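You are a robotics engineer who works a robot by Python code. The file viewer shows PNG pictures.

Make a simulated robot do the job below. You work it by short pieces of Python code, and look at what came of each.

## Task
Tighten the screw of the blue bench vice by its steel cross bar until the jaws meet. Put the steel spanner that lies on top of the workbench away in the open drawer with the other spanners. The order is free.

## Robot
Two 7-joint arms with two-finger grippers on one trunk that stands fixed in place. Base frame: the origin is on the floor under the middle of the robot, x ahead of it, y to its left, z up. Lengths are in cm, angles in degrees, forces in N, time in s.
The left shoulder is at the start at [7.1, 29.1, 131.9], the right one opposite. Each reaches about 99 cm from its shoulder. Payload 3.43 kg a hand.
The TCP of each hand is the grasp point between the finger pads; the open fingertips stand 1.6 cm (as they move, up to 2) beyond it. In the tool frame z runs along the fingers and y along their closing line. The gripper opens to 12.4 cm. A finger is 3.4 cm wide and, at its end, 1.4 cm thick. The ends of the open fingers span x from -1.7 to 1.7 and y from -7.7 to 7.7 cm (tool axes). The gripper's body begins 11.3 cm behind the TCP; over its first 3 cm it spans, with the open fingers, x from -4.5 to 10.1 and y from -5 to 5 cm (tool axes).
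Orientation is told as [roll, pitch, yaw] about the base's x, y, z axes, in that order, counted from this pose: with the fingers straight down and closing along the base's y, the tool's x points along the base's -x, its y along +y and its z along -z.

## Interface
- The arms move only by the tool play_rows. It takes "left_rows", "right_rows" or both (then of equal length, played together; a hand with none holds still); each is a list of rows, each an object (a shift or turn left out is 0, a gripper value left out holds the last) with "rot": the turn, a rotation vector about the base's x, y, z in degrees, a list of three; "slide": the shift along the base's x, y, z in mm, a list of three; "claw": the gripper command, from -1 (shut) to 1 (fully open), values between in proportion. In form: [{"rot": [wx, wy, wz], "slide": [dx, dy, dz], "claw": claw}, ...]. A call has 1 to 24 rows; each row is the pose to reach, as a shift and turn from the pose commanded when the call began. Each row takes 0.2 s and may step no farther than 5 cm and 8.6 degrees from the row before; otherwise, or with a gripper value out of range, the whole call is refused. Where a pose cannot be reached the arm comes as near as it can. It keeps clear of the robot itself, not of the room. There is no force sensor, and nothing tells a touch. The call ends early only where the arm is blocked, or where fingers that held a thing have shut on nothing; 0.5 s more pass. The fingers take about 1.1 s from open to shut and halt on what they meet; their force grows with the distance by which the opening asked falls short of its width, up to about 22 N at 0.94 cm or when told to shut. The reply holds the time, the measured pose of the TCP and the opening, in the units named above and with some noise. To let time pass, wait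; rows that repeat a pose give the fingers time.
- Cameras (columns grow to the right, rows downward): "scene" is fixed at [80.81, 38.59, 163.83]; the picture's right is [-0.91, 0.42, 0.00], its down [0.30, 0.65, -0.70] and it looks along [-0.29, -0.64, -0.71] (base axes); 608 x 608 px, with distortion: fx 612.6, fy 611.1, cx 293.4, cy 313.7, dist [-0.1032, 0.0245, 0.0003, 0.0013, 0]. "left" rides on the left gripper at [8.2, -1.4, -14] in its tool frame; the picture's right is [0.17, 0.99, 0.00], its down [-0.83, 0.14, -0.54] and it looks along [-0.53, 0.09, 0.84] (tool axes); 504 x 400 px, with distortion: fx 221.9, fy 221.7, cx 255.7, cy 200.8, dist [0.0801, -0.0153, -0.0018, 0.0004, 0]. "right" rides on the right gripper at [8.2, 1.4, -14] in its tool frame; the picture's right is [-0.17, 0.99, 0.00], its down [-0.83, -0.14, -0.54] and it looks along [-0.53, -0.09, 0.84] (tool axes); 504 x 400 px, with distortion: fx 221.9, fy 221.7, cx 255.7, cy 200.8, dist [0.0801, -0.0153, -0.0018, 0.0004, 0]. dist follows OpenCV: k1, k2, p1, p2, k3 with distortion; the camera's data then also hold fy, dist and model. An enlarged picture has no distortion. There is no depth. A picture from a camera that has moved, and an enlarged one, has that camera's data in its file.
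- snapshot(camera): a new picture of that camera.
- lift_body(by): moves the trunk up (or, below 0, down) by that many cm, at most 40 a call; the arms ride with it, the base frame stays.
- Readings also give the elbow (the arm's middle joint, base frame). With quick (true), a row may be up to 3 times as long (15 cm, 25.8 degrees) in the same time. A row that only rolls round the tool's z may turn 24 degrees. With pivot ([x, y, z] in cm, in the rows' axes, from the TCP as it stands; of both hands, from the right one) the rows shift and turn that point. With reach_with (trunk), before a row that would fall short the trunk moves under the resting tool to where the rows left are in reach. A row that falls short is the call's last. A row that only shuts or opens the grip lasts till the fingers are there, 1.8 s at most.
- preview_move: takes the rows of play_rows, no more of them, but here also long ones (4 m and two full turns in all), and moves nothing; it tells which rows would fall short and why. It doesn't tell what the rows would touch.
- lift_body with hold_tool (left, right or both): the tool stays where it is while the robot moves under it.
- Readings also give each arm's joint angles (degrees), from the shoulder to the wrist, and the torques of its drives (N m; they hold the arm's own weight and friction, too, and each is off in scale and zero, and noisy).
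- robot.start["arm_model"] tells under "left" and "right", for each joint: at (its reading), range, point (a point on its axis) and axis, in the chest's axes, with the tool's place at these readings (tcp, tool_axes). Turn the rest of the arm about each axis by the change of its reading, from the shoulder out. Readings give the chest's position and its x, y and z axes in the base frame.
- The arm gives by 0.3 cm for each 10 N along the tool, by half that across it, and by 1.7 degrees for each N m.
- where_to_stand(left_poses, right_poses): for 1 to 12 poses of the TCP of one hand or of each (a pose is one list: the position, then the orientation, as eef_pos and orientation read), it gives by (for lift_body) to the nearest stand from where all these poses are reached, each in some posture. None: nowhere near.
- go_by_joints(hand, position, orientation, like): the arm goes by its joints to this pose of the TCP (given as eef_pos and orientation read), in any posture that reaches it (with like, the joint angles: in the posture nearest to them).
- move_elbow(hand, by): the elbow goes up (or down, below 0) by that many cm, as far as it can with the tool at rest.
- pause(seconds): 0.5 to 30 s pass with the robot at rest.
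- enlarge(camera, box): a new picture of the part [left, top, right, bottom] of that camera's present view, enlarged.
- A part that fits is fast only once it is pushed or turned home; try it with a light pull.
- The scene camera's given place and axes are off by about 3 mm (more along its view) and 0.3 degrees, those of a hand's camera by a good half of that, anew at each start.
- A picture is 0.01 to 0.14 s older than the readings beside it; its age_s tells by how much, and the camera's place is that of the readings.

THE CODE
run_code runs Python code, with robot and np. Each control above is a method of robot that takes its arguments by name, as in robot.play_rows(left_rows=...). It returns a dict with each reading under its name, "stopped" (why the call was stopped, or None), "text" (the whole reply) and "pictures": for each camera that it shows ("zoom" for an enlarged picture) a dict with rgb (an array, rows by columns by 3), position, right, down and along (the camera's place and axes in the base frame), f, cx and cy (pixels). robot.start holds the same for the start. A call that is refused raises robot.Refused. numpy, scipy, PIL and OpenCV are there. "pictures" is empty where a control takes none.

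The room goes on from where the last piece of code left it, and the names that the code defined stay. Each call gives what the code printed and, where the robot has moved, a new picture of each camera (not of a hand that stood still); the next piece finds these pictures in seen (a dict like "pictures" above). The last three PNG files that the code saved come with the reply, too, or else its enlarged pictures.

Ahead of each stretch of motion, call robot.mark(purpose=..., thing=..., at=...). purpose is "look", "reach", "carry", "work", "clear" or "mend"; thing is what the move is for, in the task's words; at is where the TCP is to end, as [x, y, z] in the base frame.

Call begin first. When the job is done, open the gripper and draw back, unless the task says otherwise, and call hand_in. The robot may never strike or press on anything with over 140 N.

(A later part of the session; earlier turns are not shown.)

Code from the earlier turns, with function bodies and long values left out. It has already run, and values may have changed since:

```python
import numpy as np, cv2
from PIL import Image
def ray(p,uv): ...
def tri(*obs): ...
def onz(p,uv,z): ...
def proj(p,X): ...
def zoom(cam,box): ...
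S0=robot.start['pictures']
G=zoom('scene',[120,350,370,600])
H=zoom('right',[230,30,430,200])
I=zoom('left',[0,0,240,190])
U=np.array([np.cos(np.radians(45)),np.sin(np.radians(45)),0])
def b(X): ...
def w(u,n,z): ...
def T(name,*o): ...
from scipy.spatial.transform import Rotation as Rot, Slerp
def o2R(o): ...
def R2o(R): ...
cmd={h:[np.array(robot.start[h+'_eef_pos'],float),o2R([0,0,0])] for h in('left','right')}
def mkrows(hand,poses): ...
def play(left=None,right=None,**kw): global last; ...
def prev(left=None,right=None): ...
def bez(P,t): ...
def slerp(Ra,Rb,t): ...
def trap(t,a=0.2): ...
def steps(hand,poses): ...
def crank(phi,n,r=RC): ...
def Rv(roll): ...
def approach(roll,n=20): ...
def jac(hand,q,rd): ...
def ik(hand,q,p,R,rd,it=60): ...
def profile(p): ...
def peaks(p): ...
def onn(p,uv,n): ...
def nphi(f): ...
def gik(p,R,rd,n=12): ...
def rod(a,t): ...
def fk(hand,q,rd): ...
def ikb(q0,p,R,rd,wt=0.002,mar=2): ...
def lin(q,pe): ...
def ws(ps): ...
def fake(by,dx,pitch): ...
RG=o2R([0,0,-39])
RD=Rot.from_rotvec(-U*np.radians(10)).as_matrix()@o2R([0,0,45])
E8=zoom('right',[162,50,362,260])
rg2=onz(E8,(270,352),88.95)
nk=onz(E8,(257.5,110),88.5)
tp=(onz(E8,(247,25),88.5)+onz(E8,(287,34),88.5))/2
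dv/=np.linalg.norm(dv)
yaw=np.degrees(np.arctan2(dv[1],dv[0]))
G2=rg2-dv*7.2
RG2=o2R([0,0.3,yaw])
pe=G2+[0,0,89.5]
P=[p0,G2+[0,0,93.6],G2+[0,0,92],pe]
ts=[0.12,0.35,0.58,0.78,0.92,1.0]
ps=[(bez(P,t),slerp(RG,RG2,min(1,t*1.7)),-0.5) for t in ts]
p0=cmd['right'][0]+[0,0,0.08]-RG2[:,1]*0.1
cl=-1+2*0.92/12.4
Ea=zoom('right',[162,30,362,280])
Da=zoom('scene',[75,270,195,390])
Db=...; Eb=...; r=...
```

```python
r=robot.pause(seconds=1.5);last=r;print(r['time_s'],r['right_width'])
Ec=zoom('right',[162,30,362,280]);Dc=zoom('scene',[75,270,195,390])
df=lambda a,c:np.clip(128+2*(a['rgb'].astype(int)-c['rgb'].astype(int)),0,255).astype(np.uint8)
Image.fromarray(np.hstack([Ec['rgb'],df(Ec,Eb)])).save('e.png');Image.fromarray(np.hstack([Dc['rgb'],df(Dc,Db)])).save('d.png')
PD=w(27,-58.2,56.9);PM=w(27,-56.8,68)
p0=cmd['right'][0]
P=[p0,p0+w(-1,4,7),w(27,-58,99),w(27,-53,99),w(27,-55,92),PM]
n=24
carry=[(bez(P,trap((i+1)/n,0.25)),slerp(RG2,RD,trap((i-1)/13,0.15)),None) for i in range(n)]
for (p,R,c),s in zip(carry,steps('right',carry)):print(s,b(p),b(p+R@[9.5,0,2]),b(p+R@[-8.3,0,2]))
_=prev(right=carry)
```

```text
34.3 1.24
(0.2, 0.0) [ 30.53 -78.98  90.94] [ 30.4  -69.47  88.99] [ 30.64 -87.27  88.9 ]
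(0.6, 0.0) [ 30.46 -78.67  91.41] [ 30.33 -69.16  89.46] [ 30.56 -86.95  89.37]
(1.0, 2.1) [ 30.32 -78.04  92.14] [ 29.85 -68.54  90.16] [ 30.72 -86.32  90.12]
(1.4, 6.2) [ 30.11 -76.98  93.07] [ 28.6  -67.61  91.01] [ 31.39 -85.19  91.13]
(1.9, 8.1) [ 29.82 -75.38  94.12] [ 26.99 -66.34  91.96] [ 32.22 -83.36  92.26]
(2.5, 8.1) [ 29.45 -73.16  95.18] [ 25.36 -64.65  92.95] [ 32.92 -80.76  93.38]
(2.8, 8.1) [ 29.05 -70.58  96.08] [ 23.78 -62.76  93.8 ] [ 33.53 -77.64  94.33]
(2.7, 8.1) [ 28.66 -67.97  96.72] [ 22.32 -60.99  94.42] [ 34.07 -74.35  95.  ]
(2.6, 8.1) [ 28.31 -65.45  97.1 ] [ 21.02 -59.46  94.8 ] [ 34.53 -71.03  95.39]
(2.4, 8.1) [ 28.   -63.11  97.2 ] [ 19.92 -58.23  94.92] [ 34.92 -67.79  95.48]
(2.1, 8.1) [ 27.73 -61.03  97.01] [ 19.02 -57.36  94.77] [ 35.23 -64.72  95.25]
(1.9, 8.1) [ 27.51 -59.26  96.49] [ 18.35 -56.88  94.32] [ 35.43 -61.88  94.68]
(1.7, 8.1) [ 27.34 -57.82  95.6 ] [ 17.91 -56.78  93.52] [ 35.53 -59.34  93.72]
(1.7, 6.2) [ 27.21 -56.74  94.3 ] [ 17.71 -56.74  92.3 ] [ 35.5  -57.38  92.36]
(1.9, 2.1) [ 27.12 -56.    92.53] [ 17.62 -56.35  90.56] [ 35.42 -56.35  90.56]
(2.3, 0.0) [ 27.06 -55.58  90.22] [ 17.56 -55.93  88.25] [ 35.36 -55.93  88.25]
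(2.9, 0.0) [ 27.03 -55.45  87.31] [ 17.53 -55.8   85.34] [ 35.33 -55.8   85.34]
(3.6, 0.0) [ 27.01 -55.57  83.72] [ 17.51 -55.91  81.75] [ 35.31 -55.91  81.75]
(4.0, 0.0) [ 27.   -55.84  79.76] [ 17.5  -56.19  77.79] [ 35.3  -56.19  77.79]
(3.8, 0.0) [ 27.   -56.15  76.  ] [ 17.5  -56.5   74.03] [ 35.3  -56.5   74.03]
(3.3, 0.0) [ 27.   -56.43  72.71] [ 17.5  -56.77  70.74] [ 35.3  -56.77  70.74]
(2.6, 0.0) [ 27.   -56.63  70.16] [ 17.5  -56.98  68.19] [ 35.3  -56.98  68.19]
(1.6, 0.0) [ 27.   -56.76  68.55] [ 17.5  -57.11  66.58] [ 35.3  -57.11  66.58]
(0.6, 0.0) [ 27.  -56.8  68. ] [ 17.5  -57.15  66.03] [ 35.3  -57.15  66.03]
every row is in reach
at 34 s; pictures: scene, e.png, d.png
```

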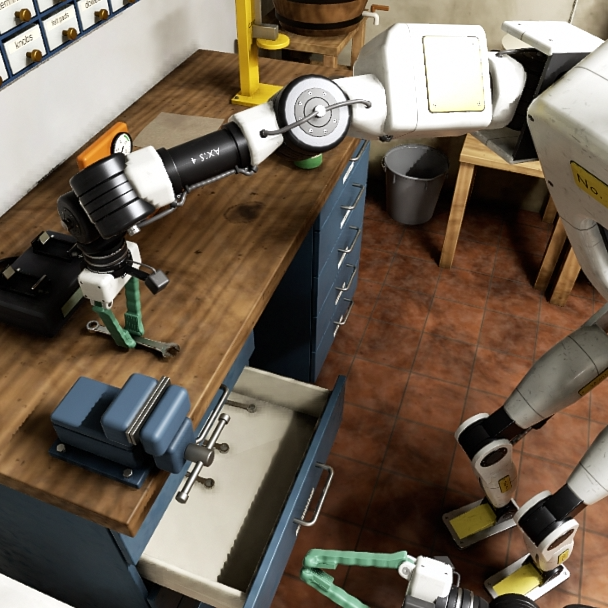

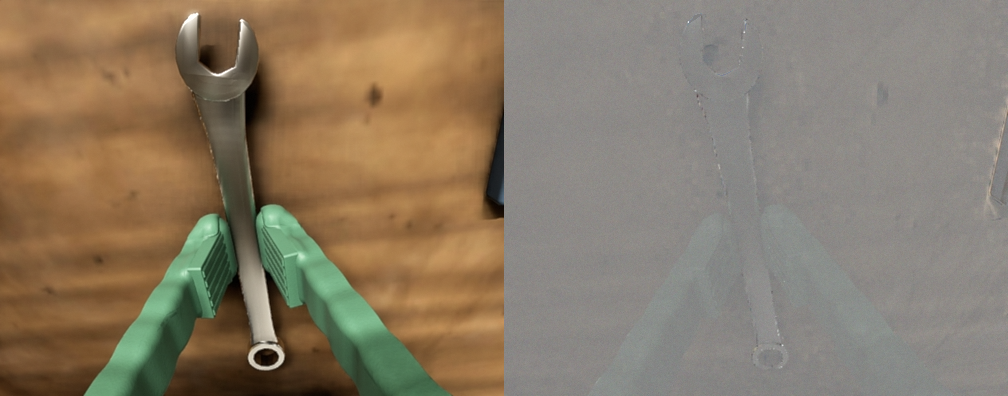

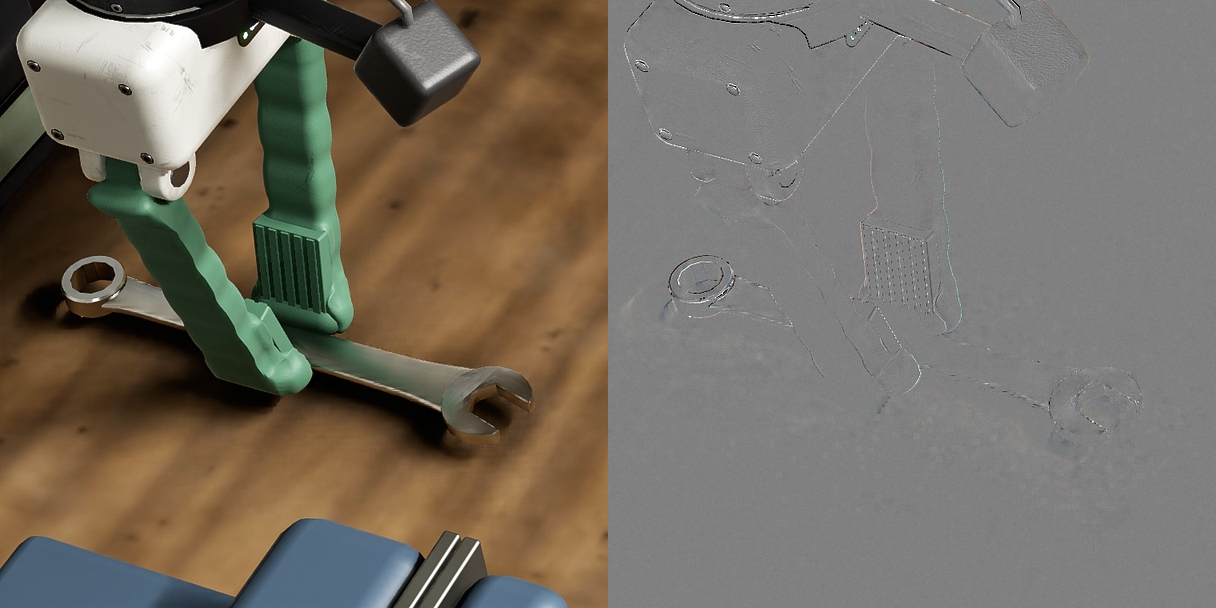

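```python
robot.mark(purpose='carry',thing='steel spanner',at=[float(x) for x in PD])
r=play(right=carry)
G9=zoom('scene',[150,300,370,520])
H9=zoom('right',[60,0,460,320])
ax=fk('right',last['right_joint angles'],last)[2];print([b(a[0]) for a in ax[3:]])
```

```text
right err [ 0.15 -0.09 -0.09]
time_s: 39.4
left_eef_pos: [66.42, 12.62, 89.09]
left_orientation: [-89.9, -45.1, 45.0]
left_width: 0.0
left_joint angles: [55.4, 42.6, -51.2, 103.1, 3.8, 2.9, 89.0]
left_joint torques: [12.7, 10.23, 8.91, 3.96, 1.56, 0.89, 0.45]
left_elbow: [22.71, 53.24, 94.16]
right_eef_pos: [59.41, -21.16, 67.91]
right_orientation: [-9.7, 0.0, 45.0]
right_width: 1.24
right_joint angles: [117.9, 17.0, -123.4, 85.5, -59.1, -11.0, 114.6]
right_joint torques: [30.77, 0.33, 9.29, -0.09, -0.06, -0.23, 0.09]
right_elbow: [46.35, -38.09, 115.78]
right joints allow a turn about the tool's z of: [70.0, -300.0]
trunk travel left (down, up): [-36.3, 22.8]
chest position: [7.44, -0.01, 122.05]
chest axes: [[0.8411, 0.0001, -0.541], [0.0, 1.0, 0.0002], [0.541, -0.0002, 0.8411]]
[array([  6.09, -59.55, 116.02]), array([ 27.7 , -52.72, 100.13]), array([ 27.07, -52.69,  92.13]), array([ 27.06, -53.63,  86.71])]
at 39 s; pictures: scene, right, 117_zoom.png, 118_zoom.png
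```

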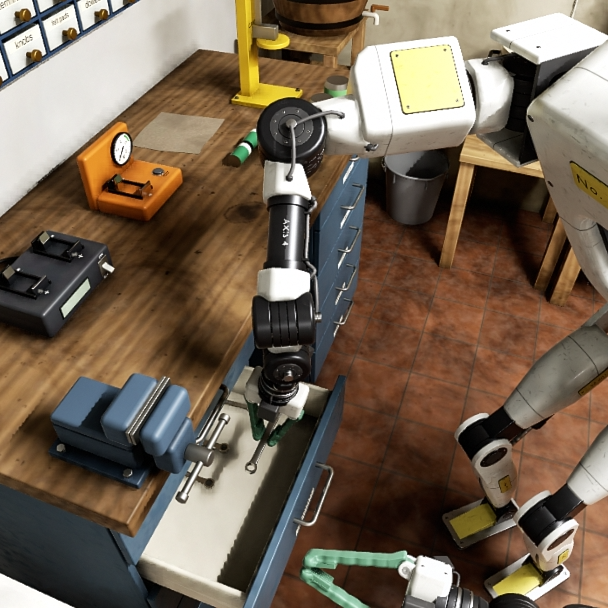

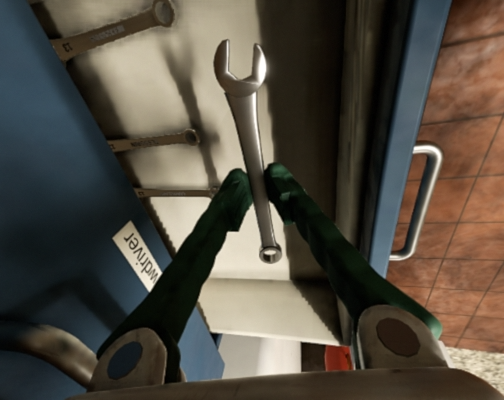

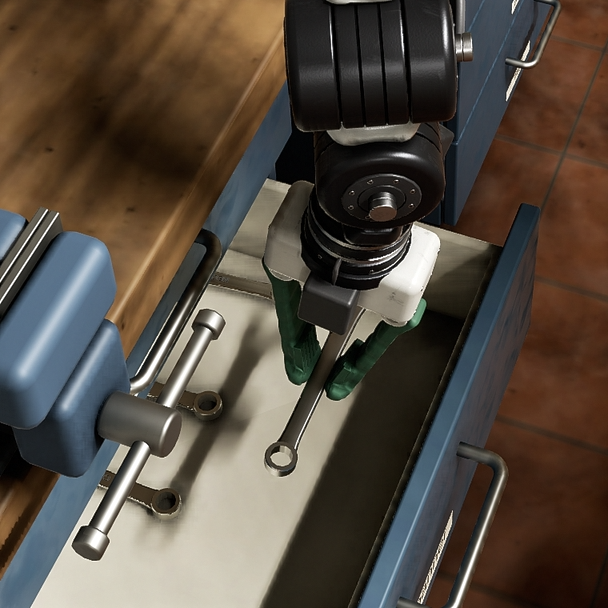

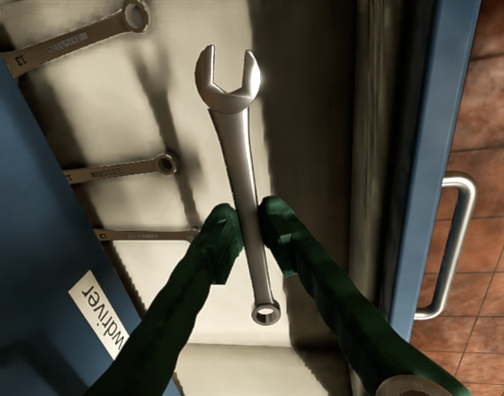

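```python
T('ring1',(H,(97,208)),(I,(124,71)),(H9,(134,16)))
T('ring2',(H,(157,264)),(I,(198,164)),(H9,(166,163)))
T('ring1s',(G,(325,134)),(H,(97,208)),(I,(124,71)),(H9,(134,16)))
T('ring2s',(G,(259,231)),(H,(157,264)),(I,(198,164)),(H9,(166,163)))
for z in(66,66.5,67):print(z,[b(onz(H9,uv,z)) for uv in[(432,60),(404,240),(467,60),(430,240)]])
print([b(onz(H9,uv,64)) for uv in[(375,100),(368,240)]])
q,e=ikb(last['right_joint angles'],PD,RD,last);print([b(a[0]) for a in fk('right',q,last)[2][3:]])
_=prev(right=[(w(27,-58.4,60),RD,None),(w(27,-58.6,56),RD,None)])
```

```text
ring1 [ 56.63 -36.1   55.62] bench [ 14.51 -65.57  55.62] [0.12, 0.23, 0.11]
ring2 [ 65.55 -28.97  55.81] bench [ 25.87 -66.84  55.81] [0.23, 0.06, 0.2]
ring1s [ 56.45 -35.92  55.98] bench [ 14.52 -65.32  55.98] [0.34, 0.29, 0.18, 0.19]
ring2s [ 65.41 -28.88  55.97] bench [ 25.83 -66.67  55.97] [0.28, 0.28, 0.07, 0.22]
66 [array([ 20.05, -48.01,  66.  ]), array([ 29.08, -48.03,  66.  ]), array([ 20.27, -46.68,  66.  ]), array([ 29.16, -46.65,  66.  ])]
66.5 [array([ 20.01, -48.17,  66.5 ]), array([ 28.75, -48.2 ,  66.5 ]), array([ 20.22, -46.89,  66.5 ]), array([ 28.83, -46.86,  66.5 ])]
67 [array([ 19.97, -48.34,  67.  ]), array([ 28.42, -48.37,  67.  ]), array([ 20.18, -47.1 ,  67.  ]), array([ 28.49, -47.07,  67.  ])]
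[array([ 21.58, -49.77,  64.  ]), array([ 30.28, -49.62,  64.  ])]
[array([  7.56, -56.32, 108.23]), array([ 27.37, -53.9 ,  89.05]), array([ 27.  , -53.95,  81.03]), array([ 26.99, -54.9 ,  75.62])]
every row is in reach
at 39 s; pictures: scene
```

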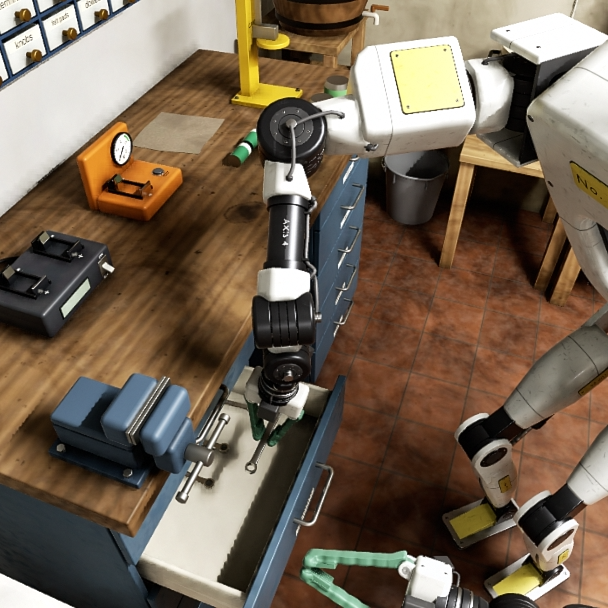

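```python
RD2=Rot.from_rotvec(-U*np.radians(7.5)).as_matrix()@o2R([0,0,45])
p0=cmd['right'][0];PD=w(27,-58.0,56.9)
ps=[(p0+(PD-p0)*t,slerp(RD,RD2,t),None) for t in(0.08,0.27,0.5,0.7,0.85,0.94,0.98,1.0)]
robot.mark(purpose='carry',thing='steel spanner',at=[float(x) for x in PD])
r=play(right=ps)
G9=zoom('scene',[190,390,310,510])
H9=zoom('right',[60,0,460,320])
```

```text
right err [-0.01 -0.1  -0.13]
time_s: 41.3
left_eef_pos: [66.42, 12.65, 89.09]
left_orientation: [-89.9, -45.1, 45.0]
left_width: 0.0
left_joint angles: [55.5, 42.7, -51.2, 103.2, 3.8, 2.9, 89.1]
left_joint torques: [12.26, 9.67, 8.75, 5.0, 1.57, 0.99, 0.51]
left_elbow: [22.71, 53.24, 94.16]
right_eef_pos: [60.09, -22.02, 56.77]
right_orientation: [-7.4, 0.0, 44.8]
right_width: 1.24
right_joint angles: [104.4, 13.8, -122.9, 65.7, -50.8, -9.7, 101.8]
right_joint torques: [32.11, 0.03, 7.39, 0.0, -0.02, -0.27, 0.06]
right_elbow: [44.57, -35.86, 107.24]
right joints allow a turn about the tool's z of: [270.0, -290.0]
trunk travel left (down, up): [-36.3, 22.8]
chest position: [7.52, 0.07, 121.87]
chest axes: [[0.8407, 0.0, -0.5415], [0.0, 1.0, 0.0], [0.5415, 0.0, 0.8407]]
at 41 s; pictures: scene, right, 123_zoom.png, 124_zoom.png
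```

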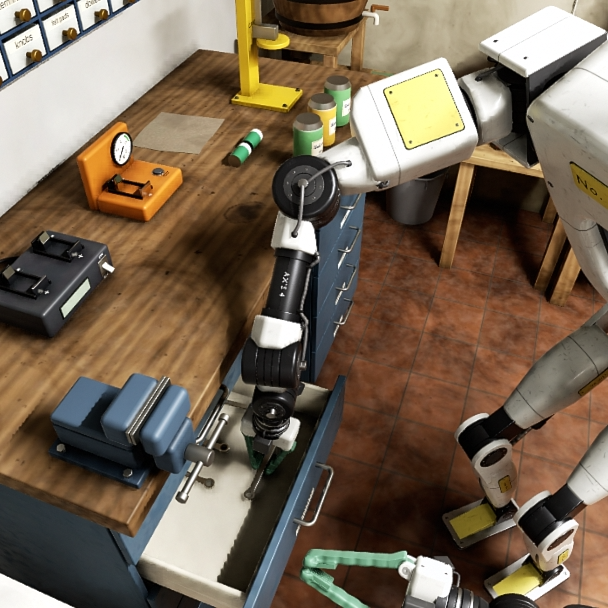

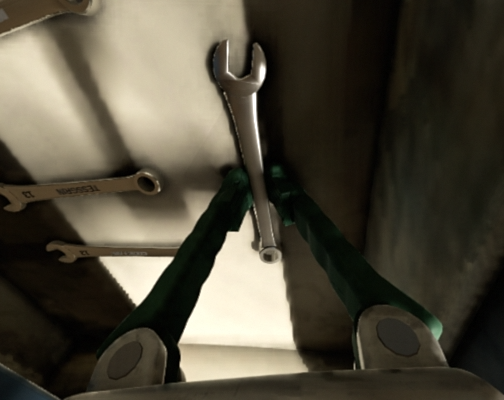

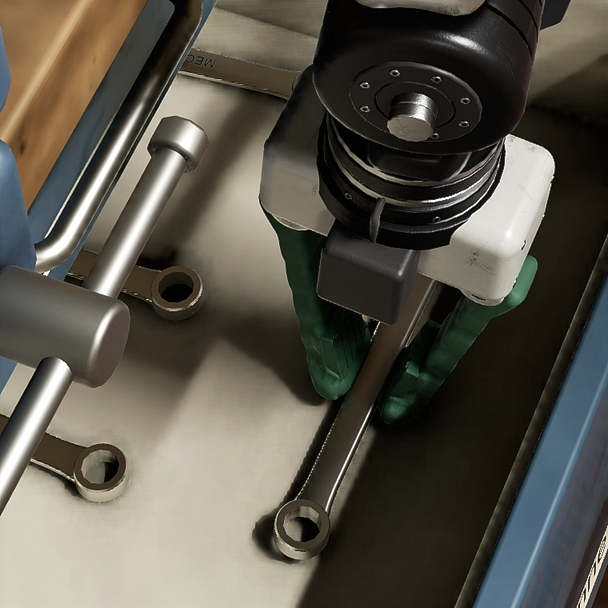

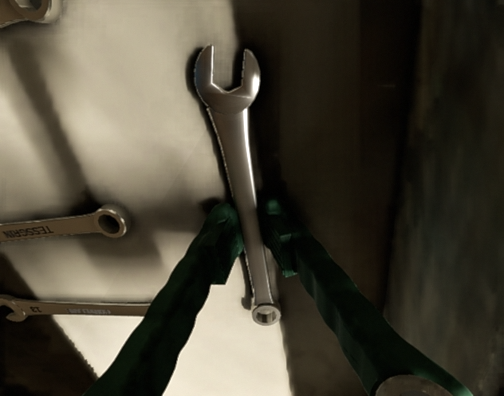

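```python
x=T('ring2',(H,(157,264)),(I,(198,164)),(H9,(111,224)))
x=T('ring2 pair',(G9,(177,288)),(H9,(111,224)))
y=T('my ring pair',(G9,(303,524)),(H9,(265,315)))
print(y[2]-x[2])
```

```text
ring2 [ 65.57 -28.9   56.01] bench [ 25.93 -66.8   56.01] [0.12, 0.13, 0.09]
ring2 pair [ 65.27 -28.79  56.22] bench [ 25.8  -66.51  56.22] [0.15, 0.15]
my ring pair [ 64.73 -16.86  56.44] bench [ 33.85 -57.69  56.44] [0.32, 0.32]
0.22547879266184623
at 41 s; pictures: none, as the robot has not moved
```

```python
p0=cmd['right'][0];pe=w(24,-48,97)
P=[p0+[0,0,.3],w(27,-56.3,70),w(27,-54,86),pe]
n=14
ps=[(p0+[0,0,0.1],RD2,-0.72),(p0+[0,0,0.3],RD2,-0.58),(p0+[0,0,0.4],RD2,-0.5)]
for i in range(n):
    p=bez(P,trap((i+1)/n,0.25));ps.append((p,RD2,float(np.clip(-0.5+1.5*(p[2]-80)/15,-0.5,1))))
ls=[(cmd['left'][0],cmd['left'][1],1.0) for _ in ps]
pv=prev(right=ps)
assert 'every row' in pv['text']
robot.mark(purpose='clear',thing='steel spanner',at=[float(x) for x in pe])
r=play(left=ls,right=ps)
G10=zoom('scene',[120,350,370,600])
F10=zoom('scene',[105,360,205,460]);k=peaks(F10);print(k,np.diff(k)*10)
s=robot.snapshot(camera='scene')['pictures']['scene']
Image.fromarray(np.hstack([G['rgb'],G10['rgb']])).save('g.png');Image.fromarray(np.hstack([F10['rgb'],df(s,S0['scene'])])).save('f.png')
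```

```text
every row is in reach
left err [-0.02 -0.07 -0.17]
right err [-0.12  0.07 -0.16]
time_s: 45.1
left_eef_pos: [66.4, 12.65, 89.07]
left_orientation: [-89.9, -45.1, 45.0]
left_width: 12.39
left_joint angles: [55.4, 42.6, -51.2, 103.1, 3.8, 3.0, 89.0]
left_joint torques: [12.98, 9.82, 8.64, 5.1, 1.59, 0.87, 0.54]
left_elbow: [22.71, 53.24, 94.16]
right_eef_pos: [50.79, -16.9, 96.84]
right_orientation: [-7.5, -0.3, 45.0]
right_width: 12.4
right_joint angles: [151.6, 21.0, -112.2, 118.2, -73.2, 13.5, 138.9]
right_joint torques: [25.83, -0.03, 9.33, -2.65, -0.2, 0.0, -0.04]
right_elbow: [42.34, -40.0, 137.69]
left joints allow a turn about the tool's z of: [280.0, -110.0]
right joints allow a turn about the tool's z of: [30.0, -310.0]
trunk travel left (down, up): [-36.3, 22.8]
chest position: [7.5, 0.08, 121.9]
chest axes: [[0.841, 0.0, -0.5411], [0.0, 1.0, 0.0], [0.5411, 0.0, 0.841]]
[-63.01956667765807, -62.42164769587404] [5.98]
at 45 s; pictures: scene, right, left, g.png, f.png
```

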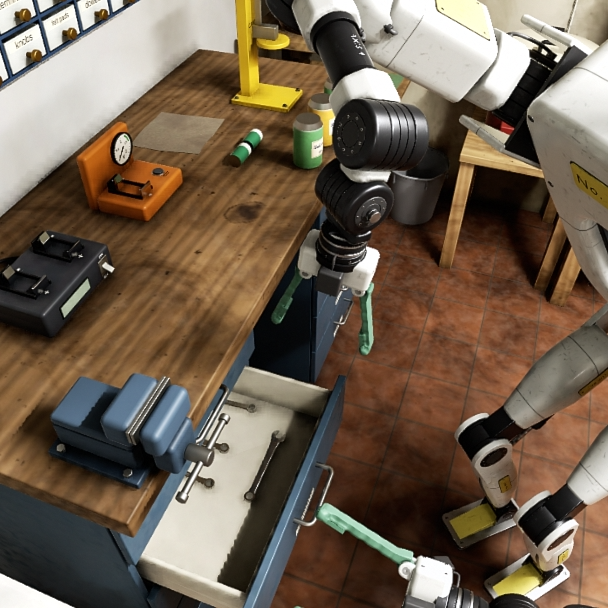

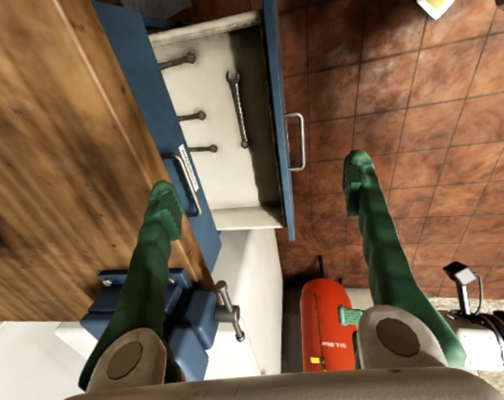

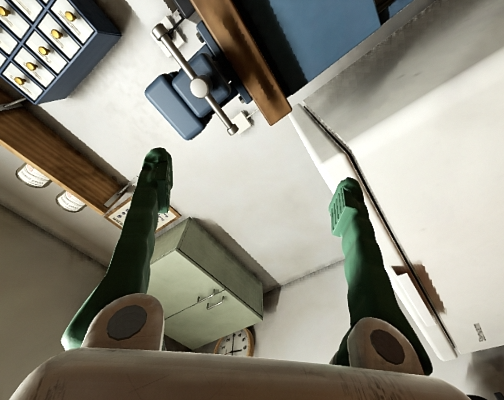

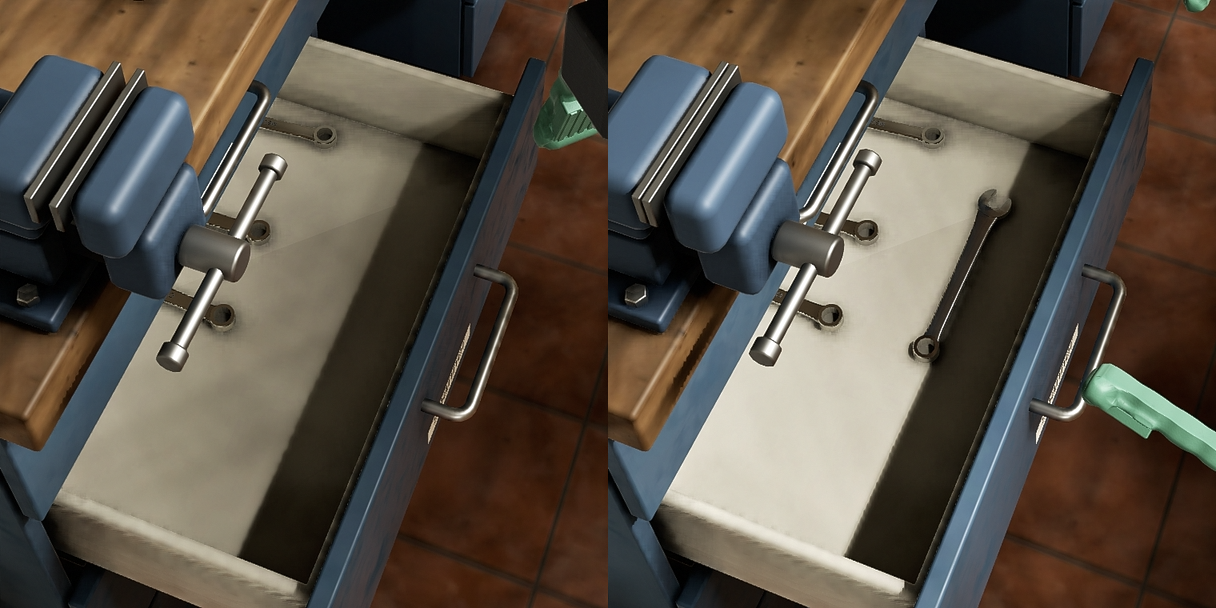

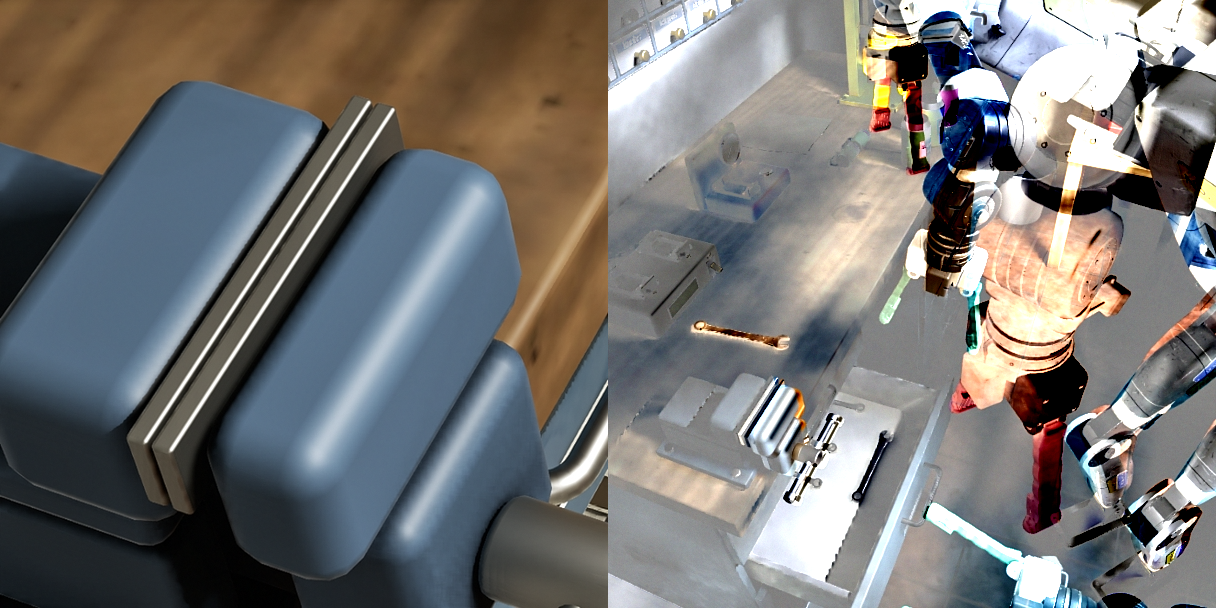

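Request:
hand_in()

```text
Handed in.
```

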